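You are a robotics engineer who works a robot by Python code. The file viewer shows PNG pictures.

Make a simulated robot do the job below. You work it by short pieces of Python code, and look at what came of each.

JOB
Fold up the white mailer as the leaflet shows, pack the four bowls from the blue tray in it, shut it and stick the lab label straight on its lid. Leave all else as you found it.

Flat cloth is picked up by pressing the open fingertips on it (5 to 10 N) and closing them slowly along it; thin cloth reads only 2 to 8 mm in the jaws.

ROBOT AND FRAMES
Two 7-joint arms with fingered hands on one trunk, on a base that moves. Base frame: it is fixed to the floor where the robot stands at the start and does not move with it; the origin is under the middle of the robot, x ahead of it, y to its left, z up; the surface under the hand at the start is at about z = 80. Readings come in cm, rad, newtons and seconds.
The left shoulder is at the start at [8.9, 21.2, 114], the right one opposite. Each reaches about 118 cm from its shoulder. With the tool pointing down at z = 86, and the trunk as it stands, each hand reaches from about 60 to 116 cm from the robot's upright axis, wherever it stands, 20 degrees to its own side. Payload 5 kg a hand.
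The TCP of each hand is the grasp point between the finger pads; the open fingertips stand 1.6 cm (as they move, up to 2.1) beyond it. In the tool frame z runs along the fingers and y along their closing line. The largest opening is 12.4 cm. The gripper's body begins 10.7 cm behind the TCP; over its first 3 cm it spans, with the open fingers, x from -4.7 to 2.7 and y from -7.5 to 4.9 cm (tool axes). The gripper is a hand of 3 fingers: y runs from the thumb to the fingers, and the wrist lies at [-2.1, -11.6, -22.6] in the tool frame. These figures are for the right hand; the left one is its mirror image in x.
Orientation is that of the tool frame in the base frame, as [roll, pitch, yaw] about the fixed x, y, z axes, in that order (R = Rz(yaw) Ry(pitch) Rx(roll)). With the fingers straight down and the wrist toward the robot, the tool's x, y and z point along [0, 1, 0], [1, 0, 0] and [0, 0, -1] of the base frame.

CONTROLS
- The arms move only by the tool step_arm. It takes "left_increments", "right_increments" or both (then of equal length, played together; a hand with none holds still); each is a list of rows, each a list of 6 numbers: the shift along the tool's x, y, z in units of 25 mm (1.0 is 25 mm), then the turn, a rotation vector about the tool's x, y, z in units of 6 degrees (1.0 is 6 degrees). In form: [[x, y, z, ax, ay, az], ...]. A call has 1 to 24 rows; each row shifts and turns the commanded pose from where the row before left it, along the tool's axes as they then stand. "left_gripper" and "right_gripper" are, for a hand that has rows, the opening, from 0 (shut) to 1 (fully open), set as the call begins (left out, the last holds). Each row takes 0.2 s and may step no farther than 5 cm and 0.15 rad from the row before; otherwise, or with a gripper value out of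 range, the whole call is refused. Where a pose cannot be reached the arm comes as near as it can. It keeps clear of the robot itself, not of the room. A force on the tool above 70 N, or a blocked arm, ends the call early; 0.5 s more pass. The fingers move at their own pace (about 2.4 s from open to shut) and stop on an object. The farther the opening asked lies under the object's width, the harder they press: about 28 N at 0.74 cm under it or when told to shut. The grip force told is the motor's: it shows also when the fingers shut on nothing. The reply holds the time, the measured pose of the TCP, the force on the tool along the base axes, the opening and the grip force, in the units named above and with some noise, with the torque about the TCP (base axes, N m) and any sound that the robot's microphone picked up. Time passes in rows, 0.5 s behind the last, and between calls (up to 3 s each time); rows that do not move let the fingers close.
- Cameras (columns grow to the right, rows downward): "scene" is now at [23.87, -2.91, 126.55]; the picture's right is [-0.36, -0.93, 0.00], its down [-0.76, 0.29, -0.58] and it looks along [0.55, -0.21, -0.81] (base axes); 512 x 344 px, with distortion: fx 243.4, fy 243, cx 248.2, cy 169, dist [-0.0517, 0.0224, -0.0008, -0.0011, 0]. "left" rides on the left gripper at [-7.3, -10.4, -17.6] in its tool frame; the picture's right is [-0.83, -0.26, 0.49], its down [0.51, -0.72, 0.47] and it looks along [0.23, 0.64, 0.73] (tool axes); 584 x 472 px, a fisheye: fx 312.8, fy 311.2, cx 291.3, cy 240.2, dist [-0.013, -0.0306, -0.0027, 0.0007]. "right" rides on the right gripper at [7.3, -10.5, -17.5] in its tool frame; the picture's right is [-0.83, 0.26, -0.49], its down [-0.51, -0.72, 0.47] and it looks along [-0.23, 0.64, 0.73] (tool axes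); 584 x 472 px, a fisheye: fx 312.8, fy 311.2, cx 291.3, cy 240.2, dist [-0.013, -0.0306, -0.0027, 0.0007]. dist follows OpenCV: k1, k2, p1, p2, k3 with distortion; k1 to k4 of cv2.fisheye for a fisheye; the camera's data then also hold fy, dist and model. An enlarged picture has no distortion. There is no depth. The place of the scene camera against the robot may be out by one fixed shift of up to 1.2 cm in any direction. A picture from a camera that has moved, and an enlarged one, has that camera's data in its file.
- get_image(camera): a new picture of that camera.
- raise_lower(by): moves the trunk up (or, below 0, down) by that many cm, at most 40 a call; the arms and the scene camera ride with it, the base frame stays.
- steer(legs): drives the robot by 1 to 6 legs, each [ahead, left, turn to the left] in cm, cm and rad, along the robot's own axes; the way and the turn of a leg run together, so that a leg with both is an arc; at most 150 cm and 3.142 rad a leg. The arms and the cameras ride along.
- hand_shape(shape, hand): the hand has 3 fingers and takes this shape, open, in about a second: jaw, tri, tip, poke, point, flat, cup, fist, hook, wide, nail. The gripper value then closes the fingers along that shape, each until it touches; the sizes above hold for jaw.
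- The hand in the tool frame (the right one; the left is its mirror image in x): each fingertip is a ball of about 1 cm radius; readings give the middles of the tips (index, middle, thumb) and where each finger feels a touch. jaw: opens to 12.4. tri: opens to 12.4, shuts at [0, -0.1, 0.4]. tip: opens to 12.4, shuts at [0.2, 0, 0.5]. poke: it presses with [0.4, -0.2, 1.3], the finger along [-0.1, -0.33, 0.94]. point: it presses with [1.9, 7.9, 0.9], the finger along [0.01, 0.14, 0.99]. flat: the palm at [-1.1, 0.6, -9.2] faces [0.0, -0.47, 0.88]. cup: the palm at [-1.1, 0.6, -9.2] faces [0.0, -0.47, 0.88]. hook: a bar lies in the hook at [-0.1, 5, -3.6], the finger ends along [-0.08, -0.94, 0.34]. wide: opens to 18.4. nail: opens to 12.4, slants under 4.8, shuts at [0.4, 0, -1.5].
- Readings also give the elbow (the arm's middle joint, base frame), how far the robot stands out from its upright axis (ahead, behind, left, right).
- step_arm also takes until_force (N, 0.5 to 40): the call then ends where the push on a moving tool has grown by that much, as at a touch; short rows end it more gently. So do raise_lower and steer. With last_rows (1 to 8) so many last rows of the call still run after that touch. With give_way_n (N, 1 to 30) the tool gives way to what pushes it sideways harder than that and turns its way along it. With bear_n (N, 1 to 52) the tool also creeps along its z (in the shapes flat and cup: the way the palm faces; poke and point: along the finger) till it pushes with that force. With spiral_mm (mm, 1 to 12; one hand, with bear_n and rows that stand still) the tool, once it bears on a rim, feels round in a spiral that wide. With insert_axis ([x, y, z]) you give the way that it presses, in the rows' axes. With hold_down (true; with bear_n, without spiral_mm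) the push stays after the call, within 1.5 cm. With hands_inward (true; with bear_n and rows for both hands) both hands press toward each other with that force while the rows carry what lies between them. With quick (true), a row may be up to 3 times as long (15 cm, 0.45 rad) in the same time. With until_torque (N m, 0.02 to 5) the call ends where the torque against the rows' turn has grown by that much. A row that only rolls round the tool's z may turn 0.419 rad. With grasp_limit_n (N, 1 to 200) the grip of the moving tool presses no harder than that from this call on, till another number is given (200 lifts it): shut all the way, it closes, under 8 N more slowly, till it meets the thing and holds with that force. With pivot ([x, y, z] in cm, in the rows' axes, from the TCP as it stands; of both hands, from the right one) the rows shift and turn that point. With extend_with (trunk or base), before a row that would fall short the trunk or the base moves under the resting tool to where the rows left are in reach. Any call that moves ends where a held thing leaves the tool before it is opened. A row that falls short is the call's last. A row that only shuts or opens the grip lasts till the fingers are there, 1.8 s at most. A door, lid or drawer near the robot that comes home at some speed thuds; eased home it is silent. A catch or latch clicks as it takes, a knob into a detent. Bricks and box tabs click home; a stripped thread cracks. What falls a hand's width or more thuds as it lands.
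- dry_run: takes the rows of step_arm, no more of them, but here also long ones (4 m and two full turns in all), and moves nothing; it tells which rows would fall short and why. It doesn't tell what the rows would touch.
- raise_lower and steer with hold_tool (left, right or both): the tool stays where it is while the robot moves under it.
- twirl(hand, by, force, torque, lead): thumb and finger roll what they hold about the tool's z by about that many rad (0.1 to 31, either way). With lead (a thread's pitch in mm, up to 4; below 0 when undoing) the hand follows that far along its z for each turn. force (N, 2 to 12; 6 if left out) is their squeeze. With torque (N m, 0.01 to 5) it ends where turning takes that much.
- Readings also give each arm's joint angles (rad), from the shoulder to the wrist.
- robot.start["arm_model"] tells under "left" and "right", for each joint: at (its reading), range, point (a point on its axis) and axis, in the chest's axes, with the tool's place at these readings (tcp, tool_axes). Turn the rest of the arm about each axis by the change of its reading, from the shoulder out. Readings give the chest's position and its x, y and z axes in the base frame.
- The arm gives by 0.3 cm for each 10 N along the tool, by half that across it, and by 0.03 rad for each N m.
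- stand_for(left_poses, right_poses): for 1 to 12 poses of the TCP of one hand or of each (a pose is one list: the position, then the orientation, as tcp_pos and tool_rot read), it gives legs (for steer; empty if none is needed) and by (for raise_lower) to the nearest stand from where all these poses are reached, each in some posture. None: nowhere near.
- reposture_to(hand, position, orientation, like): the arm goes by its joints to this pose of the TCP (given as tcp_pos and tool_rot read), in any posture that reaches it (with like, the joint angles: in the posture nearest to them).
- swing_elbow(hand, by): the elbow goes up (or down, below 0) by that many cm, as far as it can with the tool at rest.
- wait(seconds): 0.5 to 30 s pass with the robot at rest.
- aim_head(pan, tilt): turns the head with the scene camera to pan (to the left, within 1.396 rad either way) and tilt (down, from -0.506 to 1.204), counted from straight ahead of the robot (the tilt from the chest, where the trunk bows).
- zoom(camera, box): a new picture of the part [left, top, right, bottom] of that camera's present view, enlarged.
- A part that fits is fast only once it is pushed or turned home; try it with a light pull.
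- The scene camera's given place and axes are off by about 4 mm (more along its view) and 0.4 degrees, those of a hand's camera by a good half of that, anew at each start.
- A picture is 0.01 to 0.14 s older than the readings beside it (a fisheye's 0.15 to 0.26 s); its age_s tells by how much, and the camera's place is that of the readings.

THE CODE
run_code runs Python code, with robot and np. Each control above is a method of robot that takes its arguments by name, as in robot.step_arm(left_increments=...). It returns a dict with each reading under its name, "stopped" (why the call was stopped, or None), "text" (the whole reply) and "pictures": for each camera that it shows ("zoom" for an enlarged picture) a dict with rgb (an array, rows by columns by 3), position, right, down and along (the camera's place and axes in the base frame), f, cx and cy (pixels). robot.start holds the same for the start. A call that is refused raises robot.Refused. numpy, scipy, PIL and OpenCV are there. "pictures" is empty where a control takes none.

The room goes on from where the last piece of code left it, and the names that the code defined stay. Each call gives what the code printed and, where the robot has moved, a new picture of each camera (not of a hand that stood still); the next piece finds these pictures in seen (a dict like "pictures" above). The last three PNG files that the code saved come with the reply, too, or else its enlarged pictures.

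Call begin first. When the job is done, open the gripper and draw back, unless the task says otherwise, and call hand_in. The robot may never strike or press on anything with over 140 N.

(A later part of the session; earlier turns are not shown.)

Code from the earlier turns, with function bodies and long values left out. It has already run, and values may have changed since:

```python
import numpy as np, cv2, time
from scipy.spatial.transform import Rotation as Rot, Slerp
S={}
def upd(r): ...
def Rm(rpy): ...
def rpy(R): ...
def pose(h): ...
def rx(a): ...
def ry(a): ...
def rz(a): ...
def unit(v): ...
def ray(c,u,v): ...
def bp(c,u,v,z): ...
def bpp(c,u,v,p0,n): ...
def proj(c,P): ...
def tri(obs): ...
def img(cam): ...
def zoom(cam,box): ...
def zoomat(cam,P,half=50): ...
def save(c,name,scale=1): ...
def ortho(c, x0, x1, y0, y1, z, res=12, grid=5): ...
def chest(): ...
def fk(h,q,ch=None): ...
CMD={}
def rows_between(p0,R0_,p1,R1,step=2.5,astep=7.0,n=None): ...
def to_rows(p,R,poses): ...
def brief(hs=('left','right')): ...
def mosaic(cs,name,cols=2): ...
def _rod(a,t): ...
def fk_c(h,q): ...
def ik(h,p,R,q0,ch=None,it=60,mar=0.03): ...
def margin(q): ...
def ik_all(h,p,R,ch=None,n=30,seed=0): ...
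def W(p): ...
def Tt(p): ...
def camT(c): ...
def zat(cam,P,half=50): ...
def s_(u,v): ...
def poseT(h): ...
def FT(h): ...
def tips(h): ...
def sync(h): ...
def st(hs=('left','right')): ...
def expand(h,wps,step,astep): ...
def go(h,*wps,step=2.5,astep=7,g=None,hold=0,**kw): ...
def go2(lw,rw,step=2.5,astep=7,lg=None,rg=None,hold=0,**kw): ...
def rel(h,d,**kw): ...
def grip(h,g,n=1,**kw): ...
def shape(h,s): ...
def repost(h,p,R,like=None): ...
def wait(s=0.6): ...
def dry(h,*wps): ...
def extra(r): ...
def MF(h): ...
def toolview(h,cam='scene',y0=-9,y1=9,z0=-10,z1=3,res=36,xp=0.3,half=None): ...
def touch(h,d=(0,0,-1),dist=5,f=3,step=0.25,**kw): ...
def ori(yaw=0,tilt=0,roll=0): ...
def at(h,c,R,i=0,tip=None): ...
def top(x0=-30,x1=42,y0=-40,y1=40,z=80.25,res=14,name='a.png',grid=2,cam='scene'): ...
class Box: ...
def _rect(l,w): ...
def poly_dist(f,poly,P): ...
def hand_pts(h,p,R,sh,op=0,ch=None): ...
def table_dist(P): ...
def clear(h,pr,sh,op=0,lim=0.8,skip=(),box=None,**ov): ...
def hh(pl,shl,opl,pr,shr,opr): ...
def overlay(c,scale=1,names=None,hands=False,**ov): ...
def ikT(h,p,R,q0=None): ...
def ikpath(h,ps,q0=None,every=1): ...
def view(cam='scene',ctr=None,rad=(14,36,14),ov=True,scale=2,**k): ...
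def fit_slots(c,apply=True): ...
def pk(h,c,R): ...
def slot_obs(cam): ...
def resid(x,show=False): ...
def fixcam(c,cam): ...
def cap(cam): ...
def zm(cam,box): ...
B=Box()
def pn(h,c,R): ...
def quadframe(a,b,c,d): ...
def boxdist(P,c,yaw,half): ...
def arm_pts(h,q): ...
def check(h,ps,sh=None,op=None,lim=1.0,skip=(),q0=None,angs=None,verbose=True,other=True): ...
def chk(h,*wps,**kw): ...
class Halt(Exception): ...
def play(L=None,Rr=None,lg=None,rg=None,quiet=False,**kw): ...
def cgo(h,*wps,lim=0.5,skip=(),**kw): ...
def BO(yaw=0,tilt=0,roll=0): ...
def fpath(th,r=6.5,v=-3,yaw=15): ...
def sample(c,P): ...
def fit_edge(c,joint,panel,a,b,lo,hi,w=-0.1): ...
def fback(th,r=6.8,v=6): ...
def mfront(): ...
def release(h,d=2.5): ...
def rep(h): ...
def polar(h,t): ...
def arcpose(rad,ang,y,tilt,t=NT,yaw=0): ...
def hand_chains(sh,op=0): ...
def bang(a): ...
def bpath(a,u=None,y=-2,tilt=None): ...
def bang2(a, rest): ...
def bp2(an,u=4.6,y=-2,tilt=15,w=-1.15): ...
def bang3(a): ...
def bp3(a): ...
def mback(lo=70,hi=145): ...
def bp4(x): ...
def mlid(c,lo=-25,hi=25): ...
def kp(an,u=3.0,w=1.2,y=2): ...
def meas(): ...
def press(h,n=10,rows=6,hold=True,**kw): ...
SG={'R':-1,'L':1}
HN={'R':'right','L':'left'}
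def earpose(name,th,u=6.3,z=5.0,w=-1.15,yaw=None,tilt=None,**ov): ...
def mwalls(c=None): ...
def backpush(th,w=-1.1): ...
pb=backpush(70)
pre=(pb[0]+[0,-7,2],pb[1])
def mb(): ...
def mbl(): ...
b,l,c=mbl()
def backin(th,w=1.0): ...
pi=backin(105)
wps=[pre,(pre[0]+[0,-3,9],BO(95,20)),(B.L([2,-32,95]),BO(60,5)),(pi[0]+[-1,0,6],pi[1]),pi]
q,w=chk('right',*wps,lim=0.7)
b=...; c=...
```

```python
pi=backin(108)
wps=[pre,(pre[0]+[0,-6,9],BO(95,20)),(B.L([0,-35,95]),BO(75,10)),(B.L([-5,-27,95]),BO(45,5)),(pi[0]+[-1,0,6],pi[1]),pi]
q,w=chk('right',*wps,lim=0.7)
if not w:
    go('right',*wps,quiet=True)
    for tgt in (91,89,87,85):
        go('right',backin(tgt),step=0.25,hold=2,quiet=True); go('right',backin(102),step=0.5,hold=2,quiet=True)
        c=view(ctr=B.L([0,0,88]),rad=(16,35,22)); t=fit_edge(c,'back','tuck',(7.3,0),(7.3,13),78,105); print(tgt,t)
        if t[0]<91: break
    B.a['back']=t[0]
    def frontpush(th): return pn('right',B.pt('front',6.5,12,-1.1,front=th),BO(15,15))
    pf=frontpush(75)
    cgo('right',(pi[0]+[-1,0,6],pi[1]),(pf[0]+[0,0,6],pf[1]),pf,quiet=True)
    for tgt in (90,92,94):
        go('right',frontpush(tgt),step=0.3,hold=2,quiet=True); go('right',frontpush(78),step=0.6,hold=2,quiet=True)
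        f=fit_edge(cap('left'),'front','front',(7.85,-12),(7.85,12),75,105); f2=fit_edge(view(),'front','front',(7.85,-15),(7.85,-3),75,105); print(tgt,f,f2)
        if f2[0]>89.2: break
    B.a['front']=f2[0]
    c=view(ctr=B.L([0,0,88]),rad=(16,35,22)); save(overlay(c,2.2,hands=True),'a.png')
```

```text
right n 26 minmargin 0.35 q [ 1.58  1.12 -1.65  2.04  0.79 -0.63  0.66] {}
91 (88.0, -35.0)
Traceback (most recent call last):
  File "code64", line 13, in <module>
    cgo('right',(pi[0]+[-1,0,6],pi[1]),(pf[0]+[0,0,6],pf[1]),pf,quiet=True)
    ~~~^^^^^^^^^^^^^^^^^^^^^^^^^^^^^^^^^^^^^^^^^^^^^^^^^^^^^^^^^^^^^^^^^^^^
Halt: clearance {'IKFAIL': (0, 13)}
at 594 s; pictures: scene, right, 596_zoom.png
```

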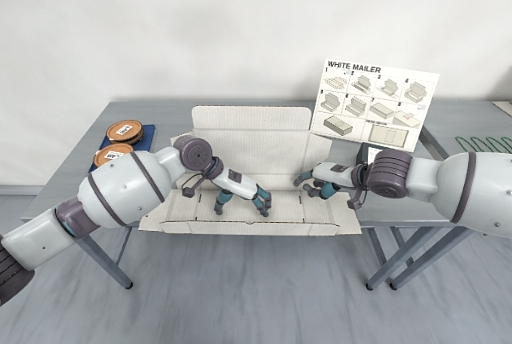

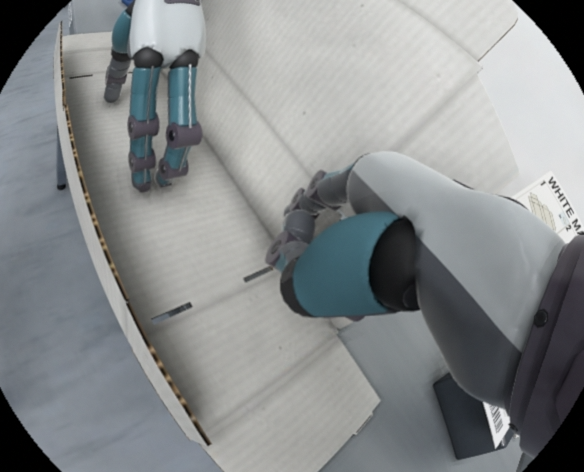

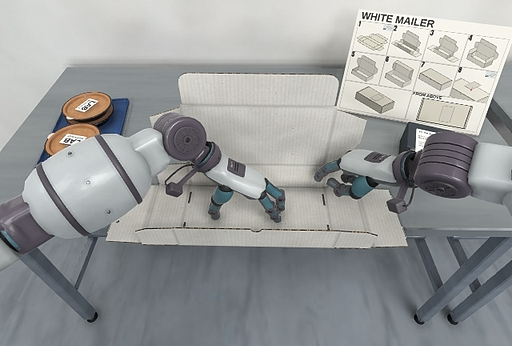

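```python
def frontpush(th): return pn('right',B.pt('front',6.3,14,-1.1,front=th),BO(60,0))
pf=frontpush(72)
cgo('right',(pi[0]+[-1,0,6],pi[1]),(pf[0]+[0,0,6],pf[1]),pf,quiet=True)
for tgt in (90,92,94):
    go('right',frontpush(tgt),step=0.3,hold=2,quiet=True); go('right',frontpush(76),step=0.6,hold=2,quiet=True)
    f2=fit_edge(view(),'front','front',(7.85,-15),(7.85,-3),75,105); print(tgt,f2)
    if f2[0]>89.0: break
B.a['front']=f2[0]
def mear(name,cam='scene',lo=60,hi=145,c=None):
    k=name[-1]; g=SG[k]; s=(g if name[3]=='F' else -g)
    c=c or zat(cam,B.pt(name,3,s*6,**{name:90}),28 if cam=='scene' else 110)
    return fit_edge(c,name,name,(2.0,s*7.42),(5.3,s*7.1),lo,hi),c
def foldear(name,peak=128,back=70):
    h=HN[name[-1]]; a0=B.a[name]
    go(h,*[earpose(name,t) for t in np.arange(a0-5,peak+0.1,(peak-a0+5)/np.ceil((peak-a0+5)/6))],step=0.8,astep=5,hold=3,quiet=True); print('F',MF(h),S.get(h+'_touch'))
    m,c1=mear(name,lo=95,hi=150); i1=overlay(c1,1,**{name:m[0]})
    go(h,*[earpose(name,t) for t in np.linspace(peak,back,10)],step=0.8,astep=5,hold=2,quiet=True)
    m2,c2=mear(name,lo=60,hi=115); B.a[name]=m2[0]; print(name,'peak',m,'rest',m2)
    mosaic([i1,overlay(c2,1),overlay(cap('left')),overlay(cap('right'))],'a.png')
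cgo('right',earpose('earFR',-20),quiet=True)
foldear('earFR',128)
```

```text
90 (90.75, -68.2)
F [-6.77 -2.31  0.24] [[1.33, 8.9, -0.16], None, None]
earFR peak (149.75, -4.1) rest (66.75, -11.3)
at 617 s; pictures: scene, right, a.png
```

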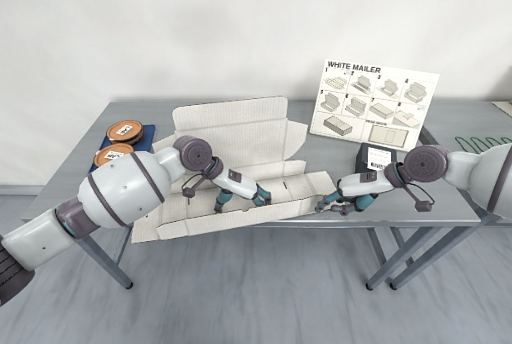

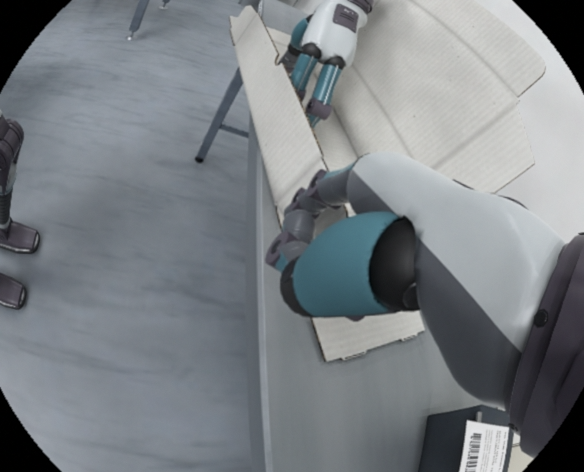

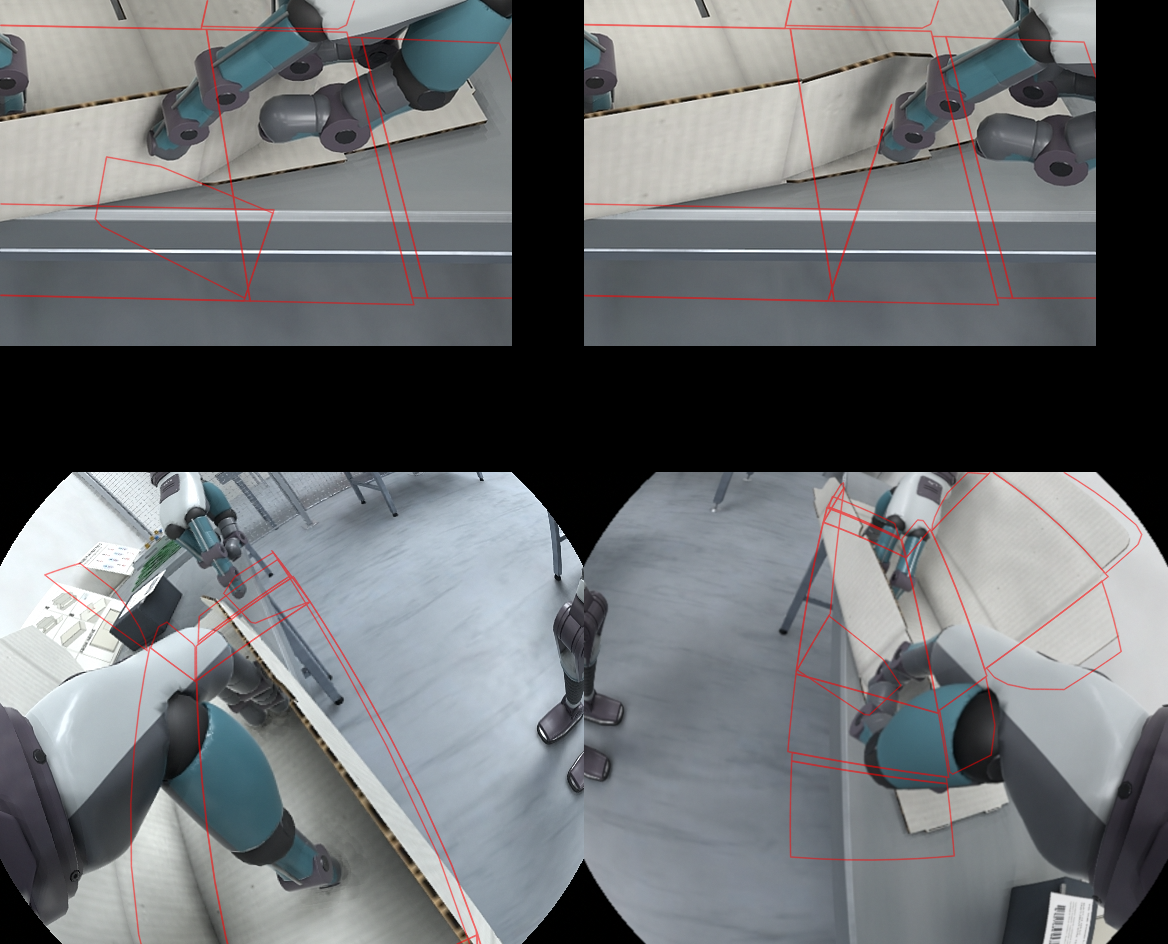

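```python
sync('right'); go('right',(CMD['right'][0]+[-2,-5,3],None),(CMD['right'][0]+[0,-12,12],None),quiet=True)
st('left'); print(S.get('left_touch'))
release('left',2); go('left',(CMD['left'][0]+[0,0,10],None),step=1.5,quiet=True); go('left',([-16,24,100],ori(-70,10)),quiet=True)
wait(0.6)
B.a.update(earFR=20,front=98); B.o[:2]=[-11.5,0]; B.yaw=14
c=view(ctr=[-11,0,86],rad=(18,38,18)); save(overlay(c,2.2,hands=True),'a.png'); save(overlay(cap('right'),1.5),'b.png'); save(overlay(cap('left'),1.5),'c.png')
```

```text
L p [-15.01   2.18  81.66] F [ 2.94 -0.72 20.3 ] op 11.04 g 0.0 dcmd [-0.11  0.16  0.04] 0.4deg mar 0.78 el [-43.  47. 101.]
[None, [1.06, 7.46, 1.5], [-0.59, -7.95, 1.1]]
at 627 s; pictures: scene, right, left, a.png, b.png, c.png
```

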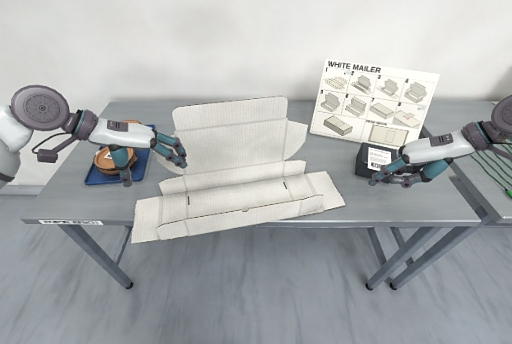

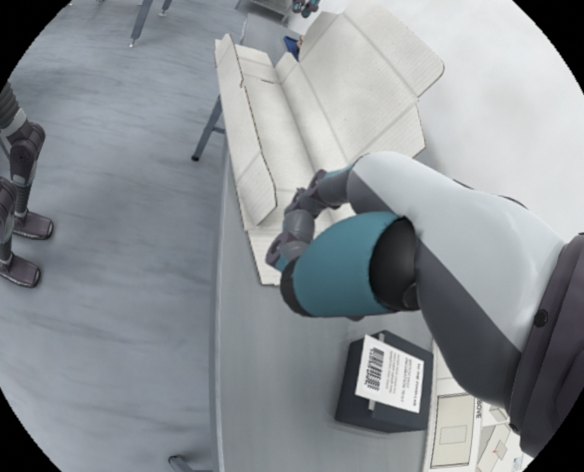

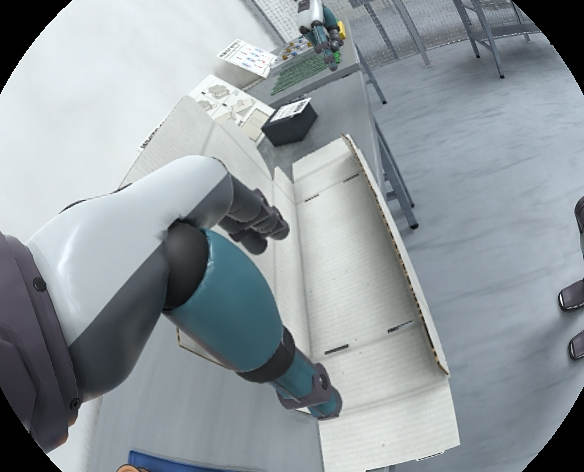

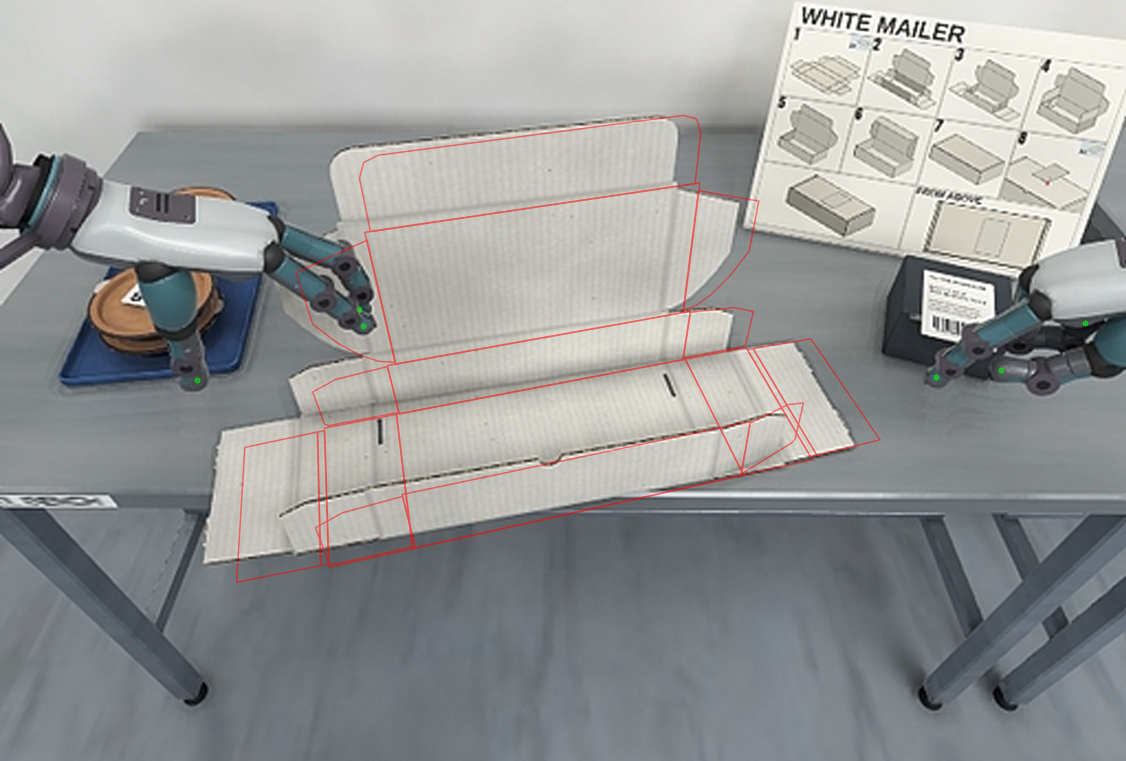

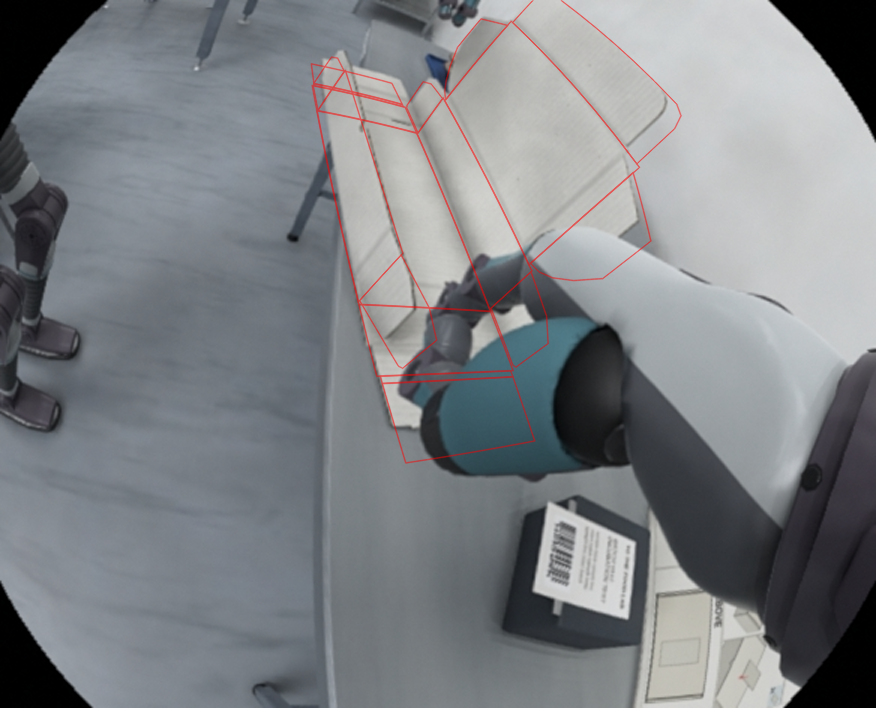

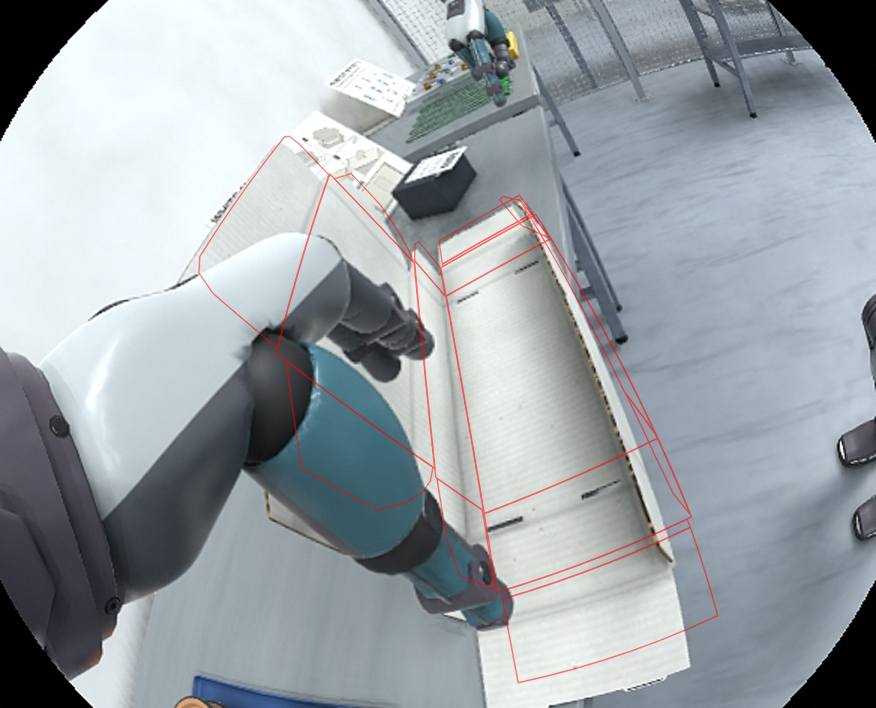

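```python
def fit_pts(Pl,Qw):
    P=np.array(Pl,float)[:,:2];Q=np.array(Qw,float)[:,:2]
    a=P-P.mean(0);b=Q-Q.mean(0); th=np.arctan2((a[:,0]*b[:,1]-a[:,1]*b[:,0]).sum(),(a*b).sum())
    R=rz(np.degrees(th))[:2,:2]; o=Q.mean(0)-R@P.mean(0); B.o[:2]=o; B.yaw=np.degrees(th); print('o',o,'yaw %.2f'%B.yaw,'res',np.abs(P@R.T+o-Q).max().round(2))
fit_pts([[4.47,16.5],[4.47,-16.5]],[bp(c,380/2.2,432/2.2,80.25),bp(c,670/2.2,385/2.2,80.25)])
f=fit_edge(c,'front','front',(7.85,-15),(7.85,15),80,120); B.a['front']=f[0]
b=fit_edge(c,'back','earBL',(0.3,-7.57),(5,-7.15),75,105); B.a['back']=b[0]
l=fit_edge(c,'lid','tuck',(7.3,-12),(7.3,12),-20,20); B.a['lid']=l[0]
e,c1=mear('earFR',lo=-10,hi=60); B.a['earFR']=e[0]
print(f,b,l,e)
save(overlay(c,2.2,hands=True),'a.png'); cz=zat('right',B.pt('earFR',4,-3),60); mosaic([overlay(c1),overlay(cz)],'b.png')
```

```text
o [-11.16   2.85] yaw 11.65 res 0.02
(96.25, -53.4) (84.25, -33.7) (3.0, -37.3) (11.75, -82.9)
at 627 s; pictures: a.png, b.png
```

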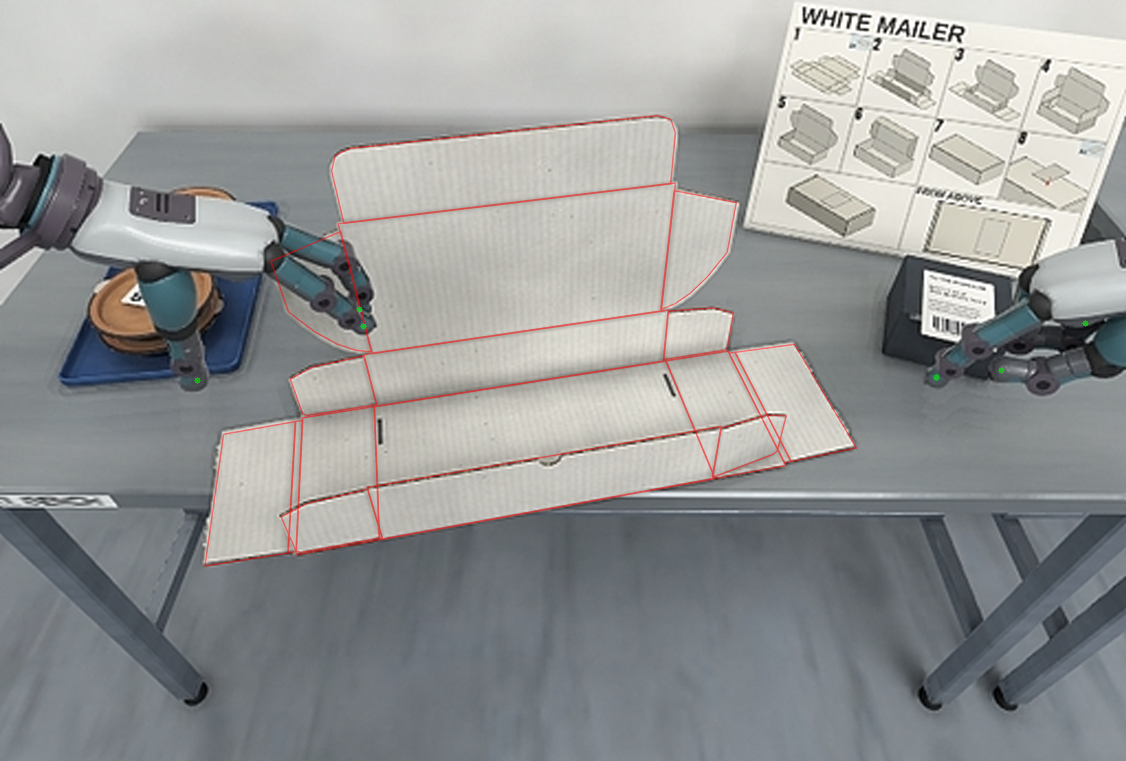

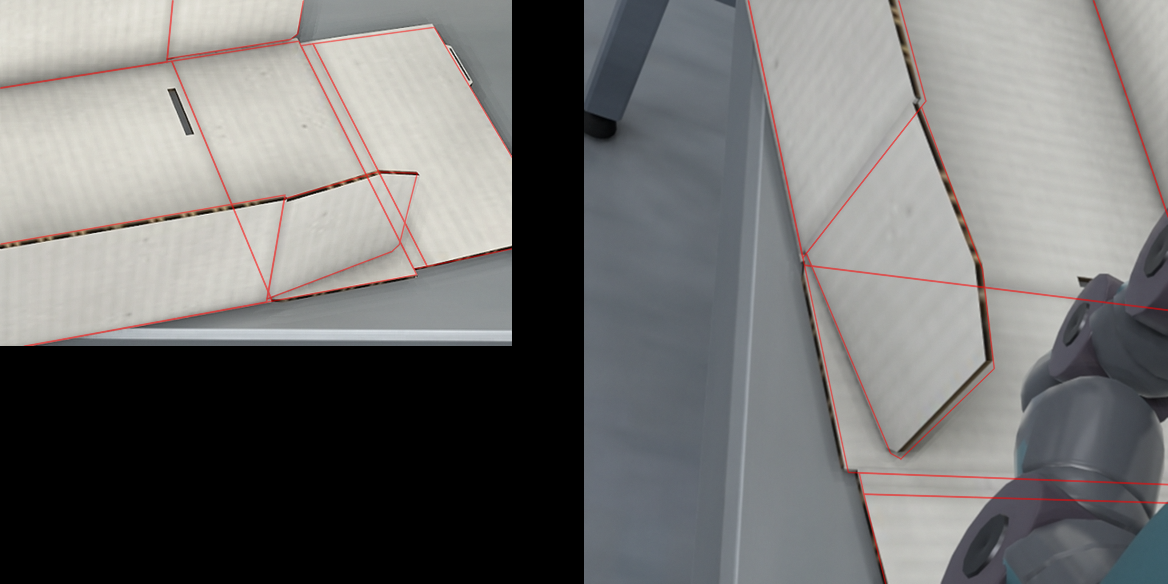

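```python
shape('left','poke')
Rl=BO(-90,0)
h1=pk('left',B.L([0,10,82.0]),Rl)
cgo('left',(h1[0]+[-3,0,12],Rl),(h1[0]+[0,0,4],Rl),h1,lim=0.3,quiet=True); press('left',6,rows=4)
piv=B.L([0,10,0]); y0=B.yaw; o0=B.o.copy()
def setyaw(yw):
    B.yaw=yw; B.o[:2]=(piv-rz(yw)@np.array([0,10,0]))[:2]
def pull(w=1.0): return pn('right',B.pt('front',1.7,11,w),BO(110,0,0)@np.eye(3))
def lean(R,axis,deg): return Rot.from_rotvec(unit(axis)*np.radians(deg)).as_matrix()@R
def pull(w=1.0): return pn('right',B.pt('front',1.7,11,w),lean(BO(85,0),[0,1,0],15))
p=pull(3.0); q,w=chk('right',(p[0]+[0,-6,14],p[1]),(p[0]+[0,0,8],p[1]),p,pull(),lim=0.8)
```

```text
>> left_still pressing with: 6
   >> left_touch: [[-0.71, 1.7, 1.7], -, -]
right n 17 minmargin 0.65 q [ 1.63  0.78 -1.65  1.43  2.14 -1.15 -1.21] {'index-table': (0.6, 15, '16/16'), 'index-base': (0.3, 15, '16/16'), 'thumb-earFR': (-1.1, 16, '9/17'), 'index-front': (-0.1, 16, '16/16'), 'thumb-front': (-0.6, 16, '15/17')}
at 633 s; pictures: scene, left
```

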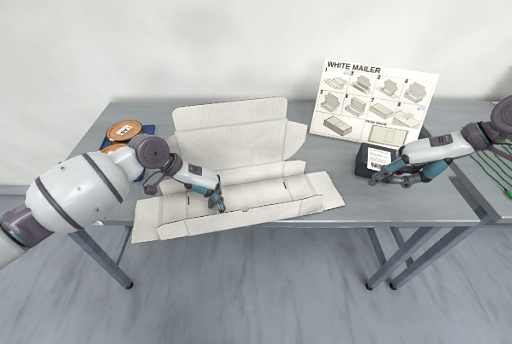

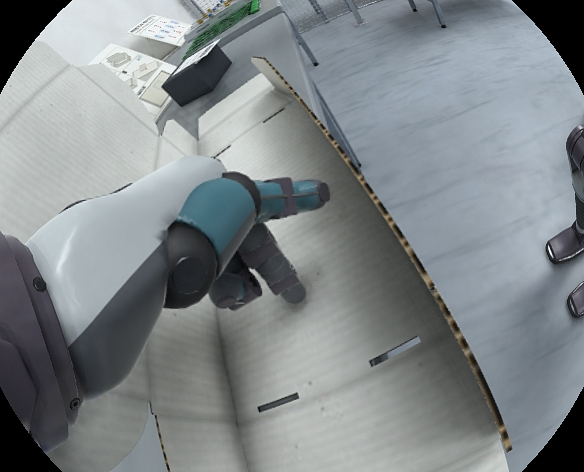

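```python
print(S['left_fingertips'],S['right_fingertips'])
def pull(w=1.0,th=90): return pn('right',B.pt('front',6.2,12,w,front=th),BO(np.interp(B.yaw,[0,12],[70,62]),-8))
p=pull(3.0,96); wps=[(p[0]+[0,-4,9],p[1]),(p[0]+[0,0,5],p[1]),p]
q,w=chk('right',*wps,pull(1.0,96),lim=0.8)
go('right',*wps,quiet=True)
ps=[pull(1.0,96),pull(1.0,88)]
for yw in np.linspace(y0,0,10): setyaw(yw); ps.append(pull(1.0,86))
r=go('right',*ps,step=0.5,until_force=5,quiet=True); st()
rel('right',[1.5,0,0],quiet=True); rel('right',[0,0,5],quiet=True)
B.a['front']=86
c=view(ctr=[-11,0,86],rad=(18,38,18)); fit_slots(c); save(overlay(c,2.2,hands=True),'a.png')
```

```text
[[-0.26, 1.0, 0.63], [1.23, -0.46, -5.65], [-5.09, 4.6, -3.59]] [[1.87, 7.68, -0.04], [-1.37, -0.88, -6.88], [2.29, 3.77, -3.16]]
right n 14 minmargin 0.62 q [ 1.76  0.99 -1.72  1.89  1.6  -0.85 -0.47] {'thumb-front': (0.7, 12, '17/17'), 'index-front': (-0.1, 13, '16/16')}
L p [-12.83  13.65  81.39] F [-1.41  0.65  6.6 ] op 0.0 g 0.0 dcmd [ 0.1  -0.38  0.63] 0.4deg mar 0.77 el [-47.  53. 104.]
R p [-22.04 -17.51  87.6 ] F [ 1.78 -0.19  0.4 ] op 11.91 g 0.1 dcmd [ 0.11  0.14 -0.14] 0.2deg mar 0.44 el [-47. -61. 124.]
slots 1 [[-9.5  19.71]]
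at 644 s; pictures: scene, right, left, a.png
```

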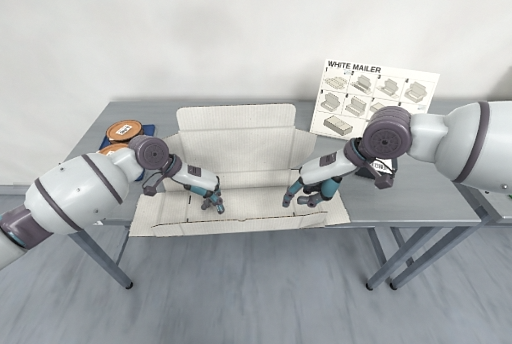

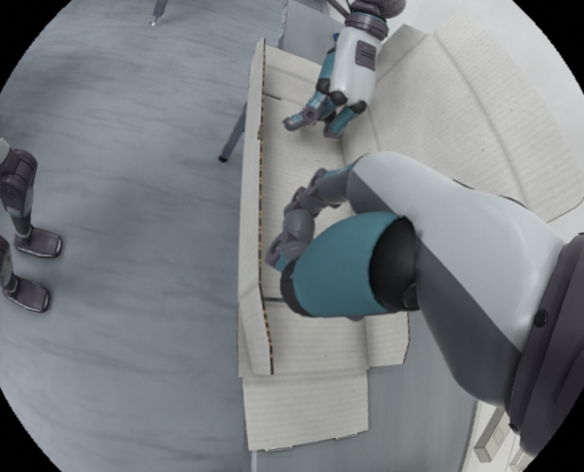

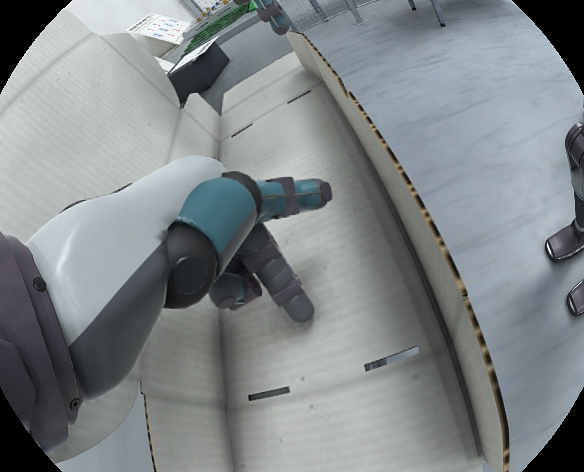

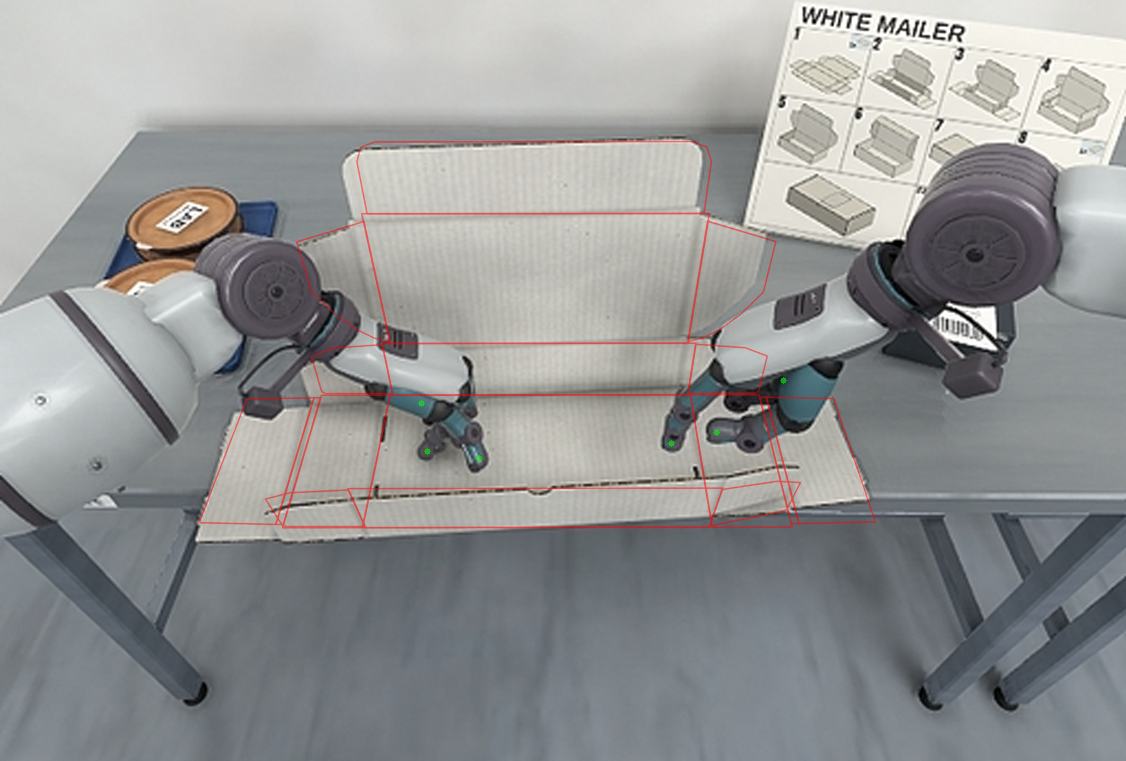

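```python
release('left',3); go('left',(B.L([-2,8,94]),BO(-90,0)),quiet=True); shape('left','jaw'); grip('left',1,quiet=True)
go('right',(B.L([-4,-27,97]),BO(60,0)),quiet=True)
B.o[:2]=[-13.1,3.3]; B.yaw=3.5
go('left',(B.L([-2,22,98]),BO(-90,0)),quiet=True); wait(0.6)
c=view(ctr=[-11,0,86],rad=(18,38,18)); fit_slots(c); fit_slots(cap('left'),False)
def mall(c):
    f=fit_edge(c,'front','front',(7.85,-15),(7.85,15),70,120); B.a['front']=f[0]
    b=fit_edge(c,'back','tuck',(7.3,-12),(7.3,12),70,105); B.a['back']=b[0]; print(f,b)
B.a['lid']=0; mall(c)
print(fit_edge(cap('right'),'back','earBR',(0.3,7.57),(5,7.15),75,105))
e,c1=mear('earFR',lo=-10,hi=60); B.a['earFR']=e[0]; print(e)
save(overlay(c,2.2,hands=True),'a.png')
def earpose(name,th,u=6.6,z=1.6,w=-1.1,**ov):
    k=name[-1]; g=SG[k]; fr=name[3]=='F'
    v=(g if fr else -g)*z
    f=B.frames(**{name:th},**ov)[name]; c=f[0]+u*f[1]+v*f[2]+w*f[3]
    yaw=np.interp(th,[0,128],[50,100]) if fr else np.interp(th,[0,60,128],[95,85,55])
    R=BO(-g*yaw,0)
    n=unit(f[3]*[1,1,0])
    ln=np.interp(th,[0,60,128],[18,14,10]) if fr else np.interp(th,[0,60,128],[18,12,8])
    R=lean(R,np.cross([0,0,-1],n),ln)
    return pn(HN[k],c,R)
CMD_l=CMD['left']; CMD['left']=(B.L([-1.5,1,81.7]),BO(-90,0))
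for name in ('earFR','earBR'):
    ths=list(range(-15,131,5))
    check('right',[earpose(name,t) for t in ths],angs=[{name:max(t,B.a[name])} for t in ths],lim=0.8)
CMD['left']=CMD_l
```

```text
slots 2 o [-12.89   2.94] yaw 3.90 res 0.01
slots 1 [[-9.38 19.46]]
(84.75, -55.1) (87.5, -36.6)
(90.25, -0.2)
(10.75, -76.0)
right n 30 minmargin 0.03 q [ 2.12  0.58 -2.54  1.4  -0.08  0.89  1.14] {'index-earFR': (0.0, 6, '16/16'), 'index-outR': (0.5, 5, '16/16')}
right n 30 minmargin 0.41 q [ 1.72  1.01 -1.85  1.82  1.58 -0.37 -0.37] {'index-table': (0.7, 0, '16/16'), 'index-earBR': (0.0, 3, '16/16'), 'index-outR': (0.5, 5, '16/16'), 'index-base': (0.8, 29, '16/16')}
at 654 s; pictures: scene, right, left, a.png
```

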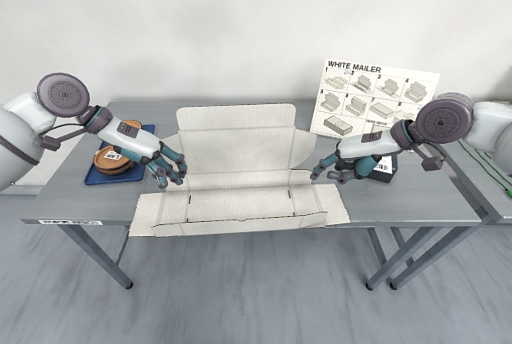

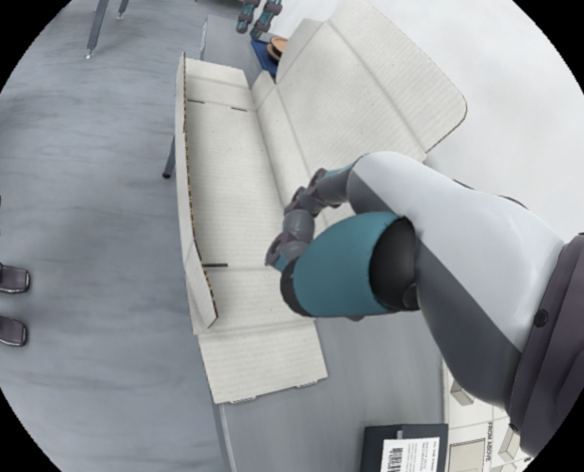

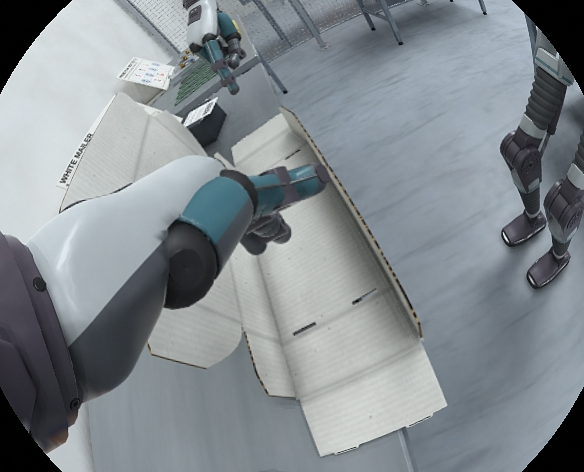

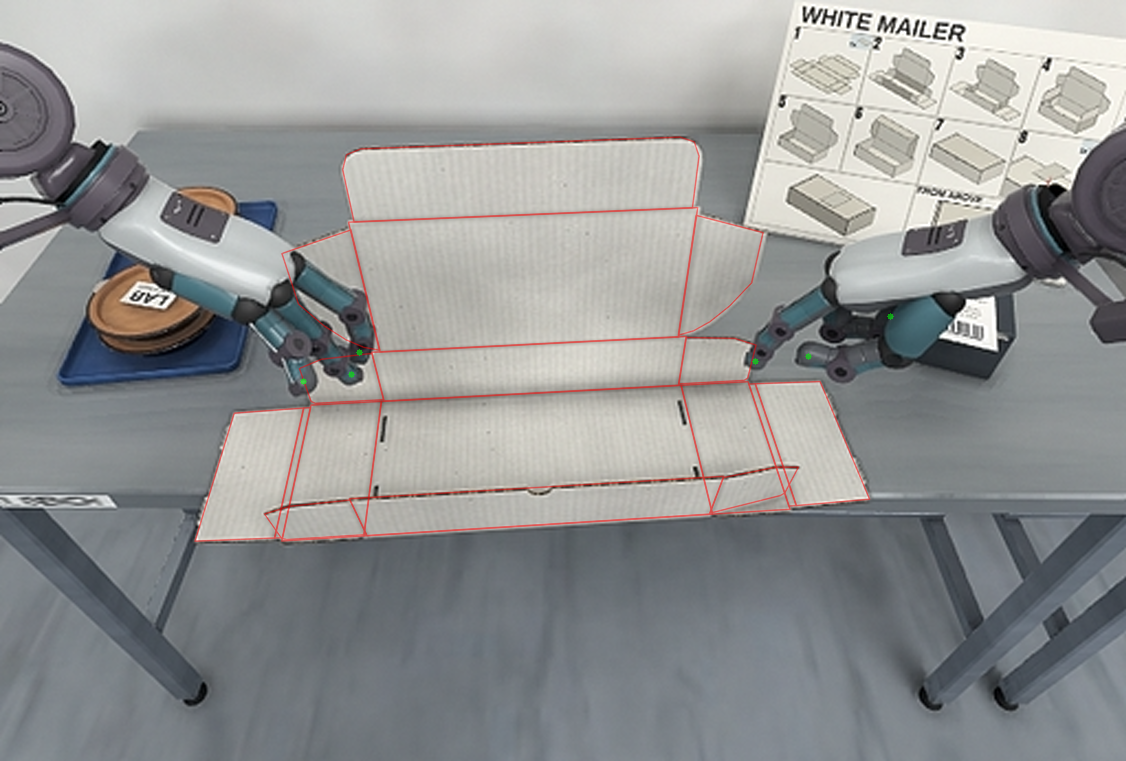

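```python
print(S['left_fingertips'],S['left_shape'],S['left_opening'],S['left_grasp_force'])
wait(2); print(S['left_fingertips'])
go('left',(B.L([-6,26,100]),BO(-80,0)),quiet=True); print(S['left_fingertips'])
for s in ('wide','jaw'):
    r=shape('left',s); wait(1.5); print(s,S['left_fingertips'],S['left_opening'])
```

```text
[[-0.78, 6.87, 0.54], [1.69, 7.22, 0.53], [-5.61, 4.82, -4.35]] jaw 5.28 0.1
[[-0.79, 6.96, 0.51], [1.69, 7.22, 0.53], [-5.45, 4.91, -4.03]]
[[-0.86, 7.02, 0.35], [1.69, 7.22, 0.53], [-5.7, 4.88, -4.43]]
wide [[-0.93, 9.98, -1.81], [1.57, 10.23, -1.89], [-4.97, 4.69, -3.84]] 8.35
jaw [[-0.87, 6.89, 0.48], [1.58, 7.19, 0.49], [-5.56, 4.88, -4.19]] 5.29
at 665 s; pictures: scene, left
```

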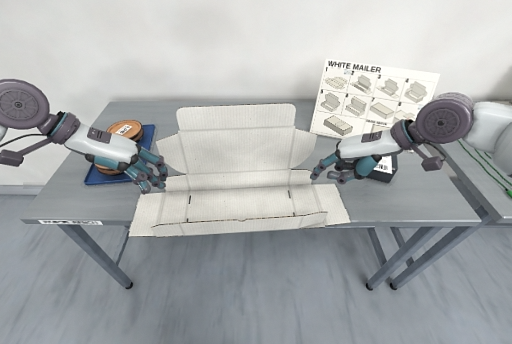

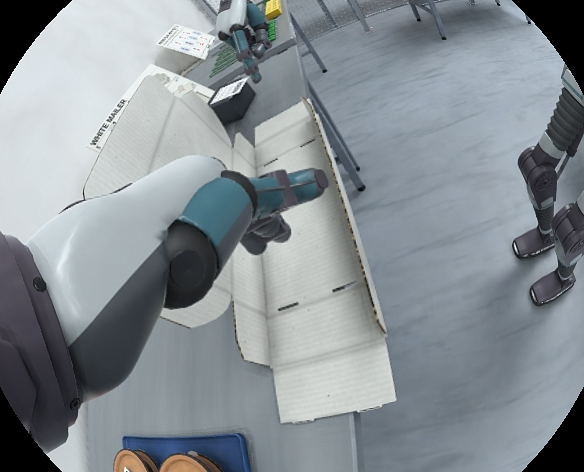

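```python
for s in ('flat','jaw','hook','jaw','point','jaw'):
    r=shape('left',s); wait(1.0); print(s,S['left_fingertips'],S['left_opening'],S['left_grasp_force'])
    if s=='jaw' and S['left_opening']>11: break
save(zat('scene',CMD['left'][0]+[0,4,5],45),'a.png',2)
```

```text
flat [[-1.67, 11.91, -2.92], [1.51, 13.06, -2.42], [-5.16, 6.93, -5.86]] 11.9 0.0
jaw [[-0.82, 7.07, 0.46], [1.52, 7.21, 0.5], [0.01, -7.26, 0.19]] 11.83 0.0
at 670 s; pictures: scene, left, a.png
```

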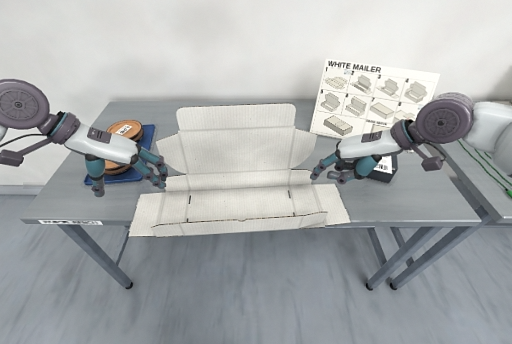

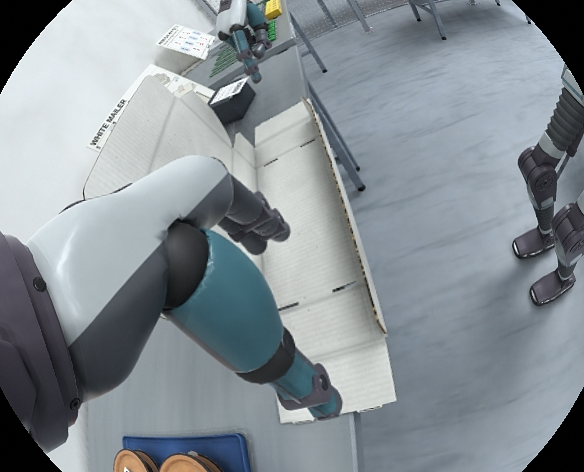

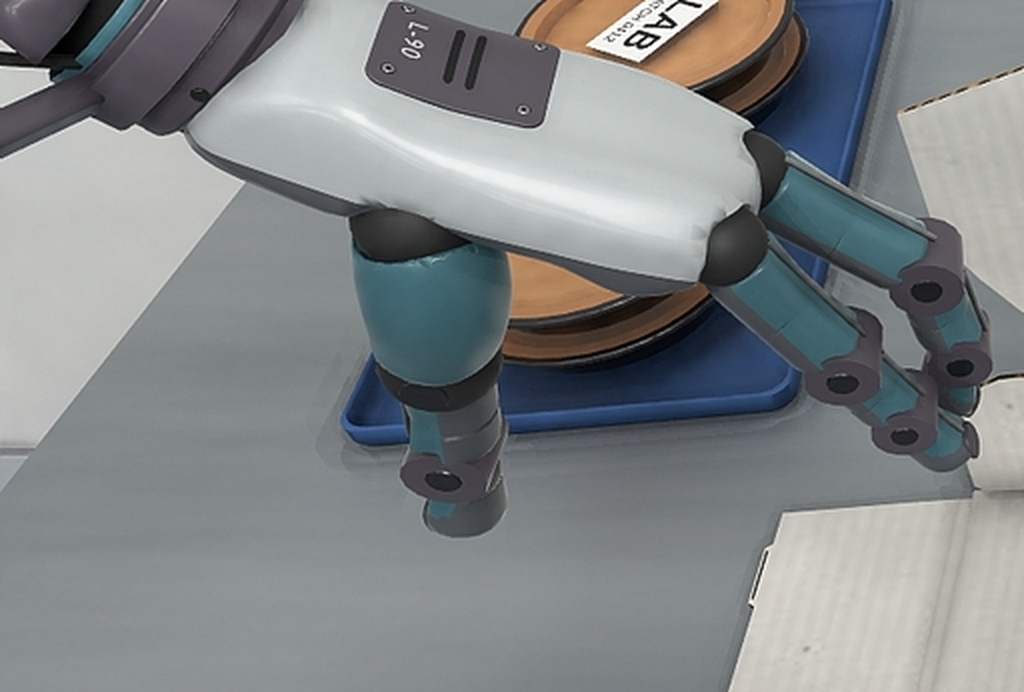

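```python
EXP={'jaw':(0,-7.2,0.2),'wide':(0,-10.3,-2),'tip':(0,-7.2,0.2),'point':(2.4,4,-3.4),'poke':(1.2,-0.3,-4.6)}
def shape(h,s):
    r=upd(robot.hand_shape(shape=s,hand=h)); extra(r)
    if s in EXP:
        upd(robot.wait(seconds=0.6))
        t=np.array(S[h+'_fingertips'][2])*[(-1 if h=='left' else 1),1,1]
        if np.linalg.norm(t-EXP[s])>2: print('!! thumb off',s,S[h+'_fingertips'])
    return r
def holdL(x=-1.5,y=1,n=18):
    cgo('left',(B.L([x-1,y+6,94]),BO(-90,0)),(B.L([x,y,91]),BO(-90,0)),(B.L([x,y,82.7]),BO(-90,0)),lim=0.3,quiet=True); press('left',n)
holdL()
r=upd(robot.swing_elbow(hand='right',by=-10)); st('right')
p=earpose('earFR',-8); wps=[(p[0]+[0,-1,9],p[1]),p]
q,w=chk('right',*wps); ths=list(range(-5,131,5))
q,w=check('right',[earpose('earFR',t) for t in ths],angs=[{'earFR':max(t,11)} for t in ths],lim=0.5,q0=q)
cgo('right',*wps,quiet=True)
for seg in ((0,10,15,20,25,30),(35,40,45,50,55,60)):
    r=go('right',*[earpose('earFR',t) for t in seg],step=0.6,until_force=4,quiet=True); grip('right',None,n=3,quiet=True); print(MF('right'),S.get('right_touch'))
    if r['stopped']: break
c=view(); f=fit_edge(c,'front','front',(7.85,-15),(7.85,5),70,120); B.a['front']=f[0]
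m,c1=mear('earFR',lo=10,hi=80); print(f,m); save(overlay(c1,2,earFR=m[0]),'a.png')
```

```text
>> left_still pressing with: 18
   >> left_touch: [-, [1.05, 7.44, 1.61], [0.04, -7.29, 1.12]]
R p [-17.45 -24.37  97.33] F [-0.12 -0.26 -0.4 ] op 11.93 g 0.0 dcmd [ 0.27  0.01 -0.33] 0.3deg mar 0.47 el [-55. -64. 117.]
right n 9 minmargin 0.23 q [ 0.82  1.37 -1.04  2.18  0.7  -0.39  0.08] {}
right n 28 minmargin 0.35 q [ 1.38  0.78 -1.26  1.4   2.01 -1.27 -1.41] {'index-earFR': (0.0, 4, '16/16')}
[-0.75 -0.32 -0.31] [[1.38, 8.56, 0.68], None, None]
[-0.56 -0.91  0.03] [[1.4, 8.57, 0.67], None, None]
(90.5, -56.7) (58.25, -58.1)
at 689 s; pictures: scene, right, left, a.png
```

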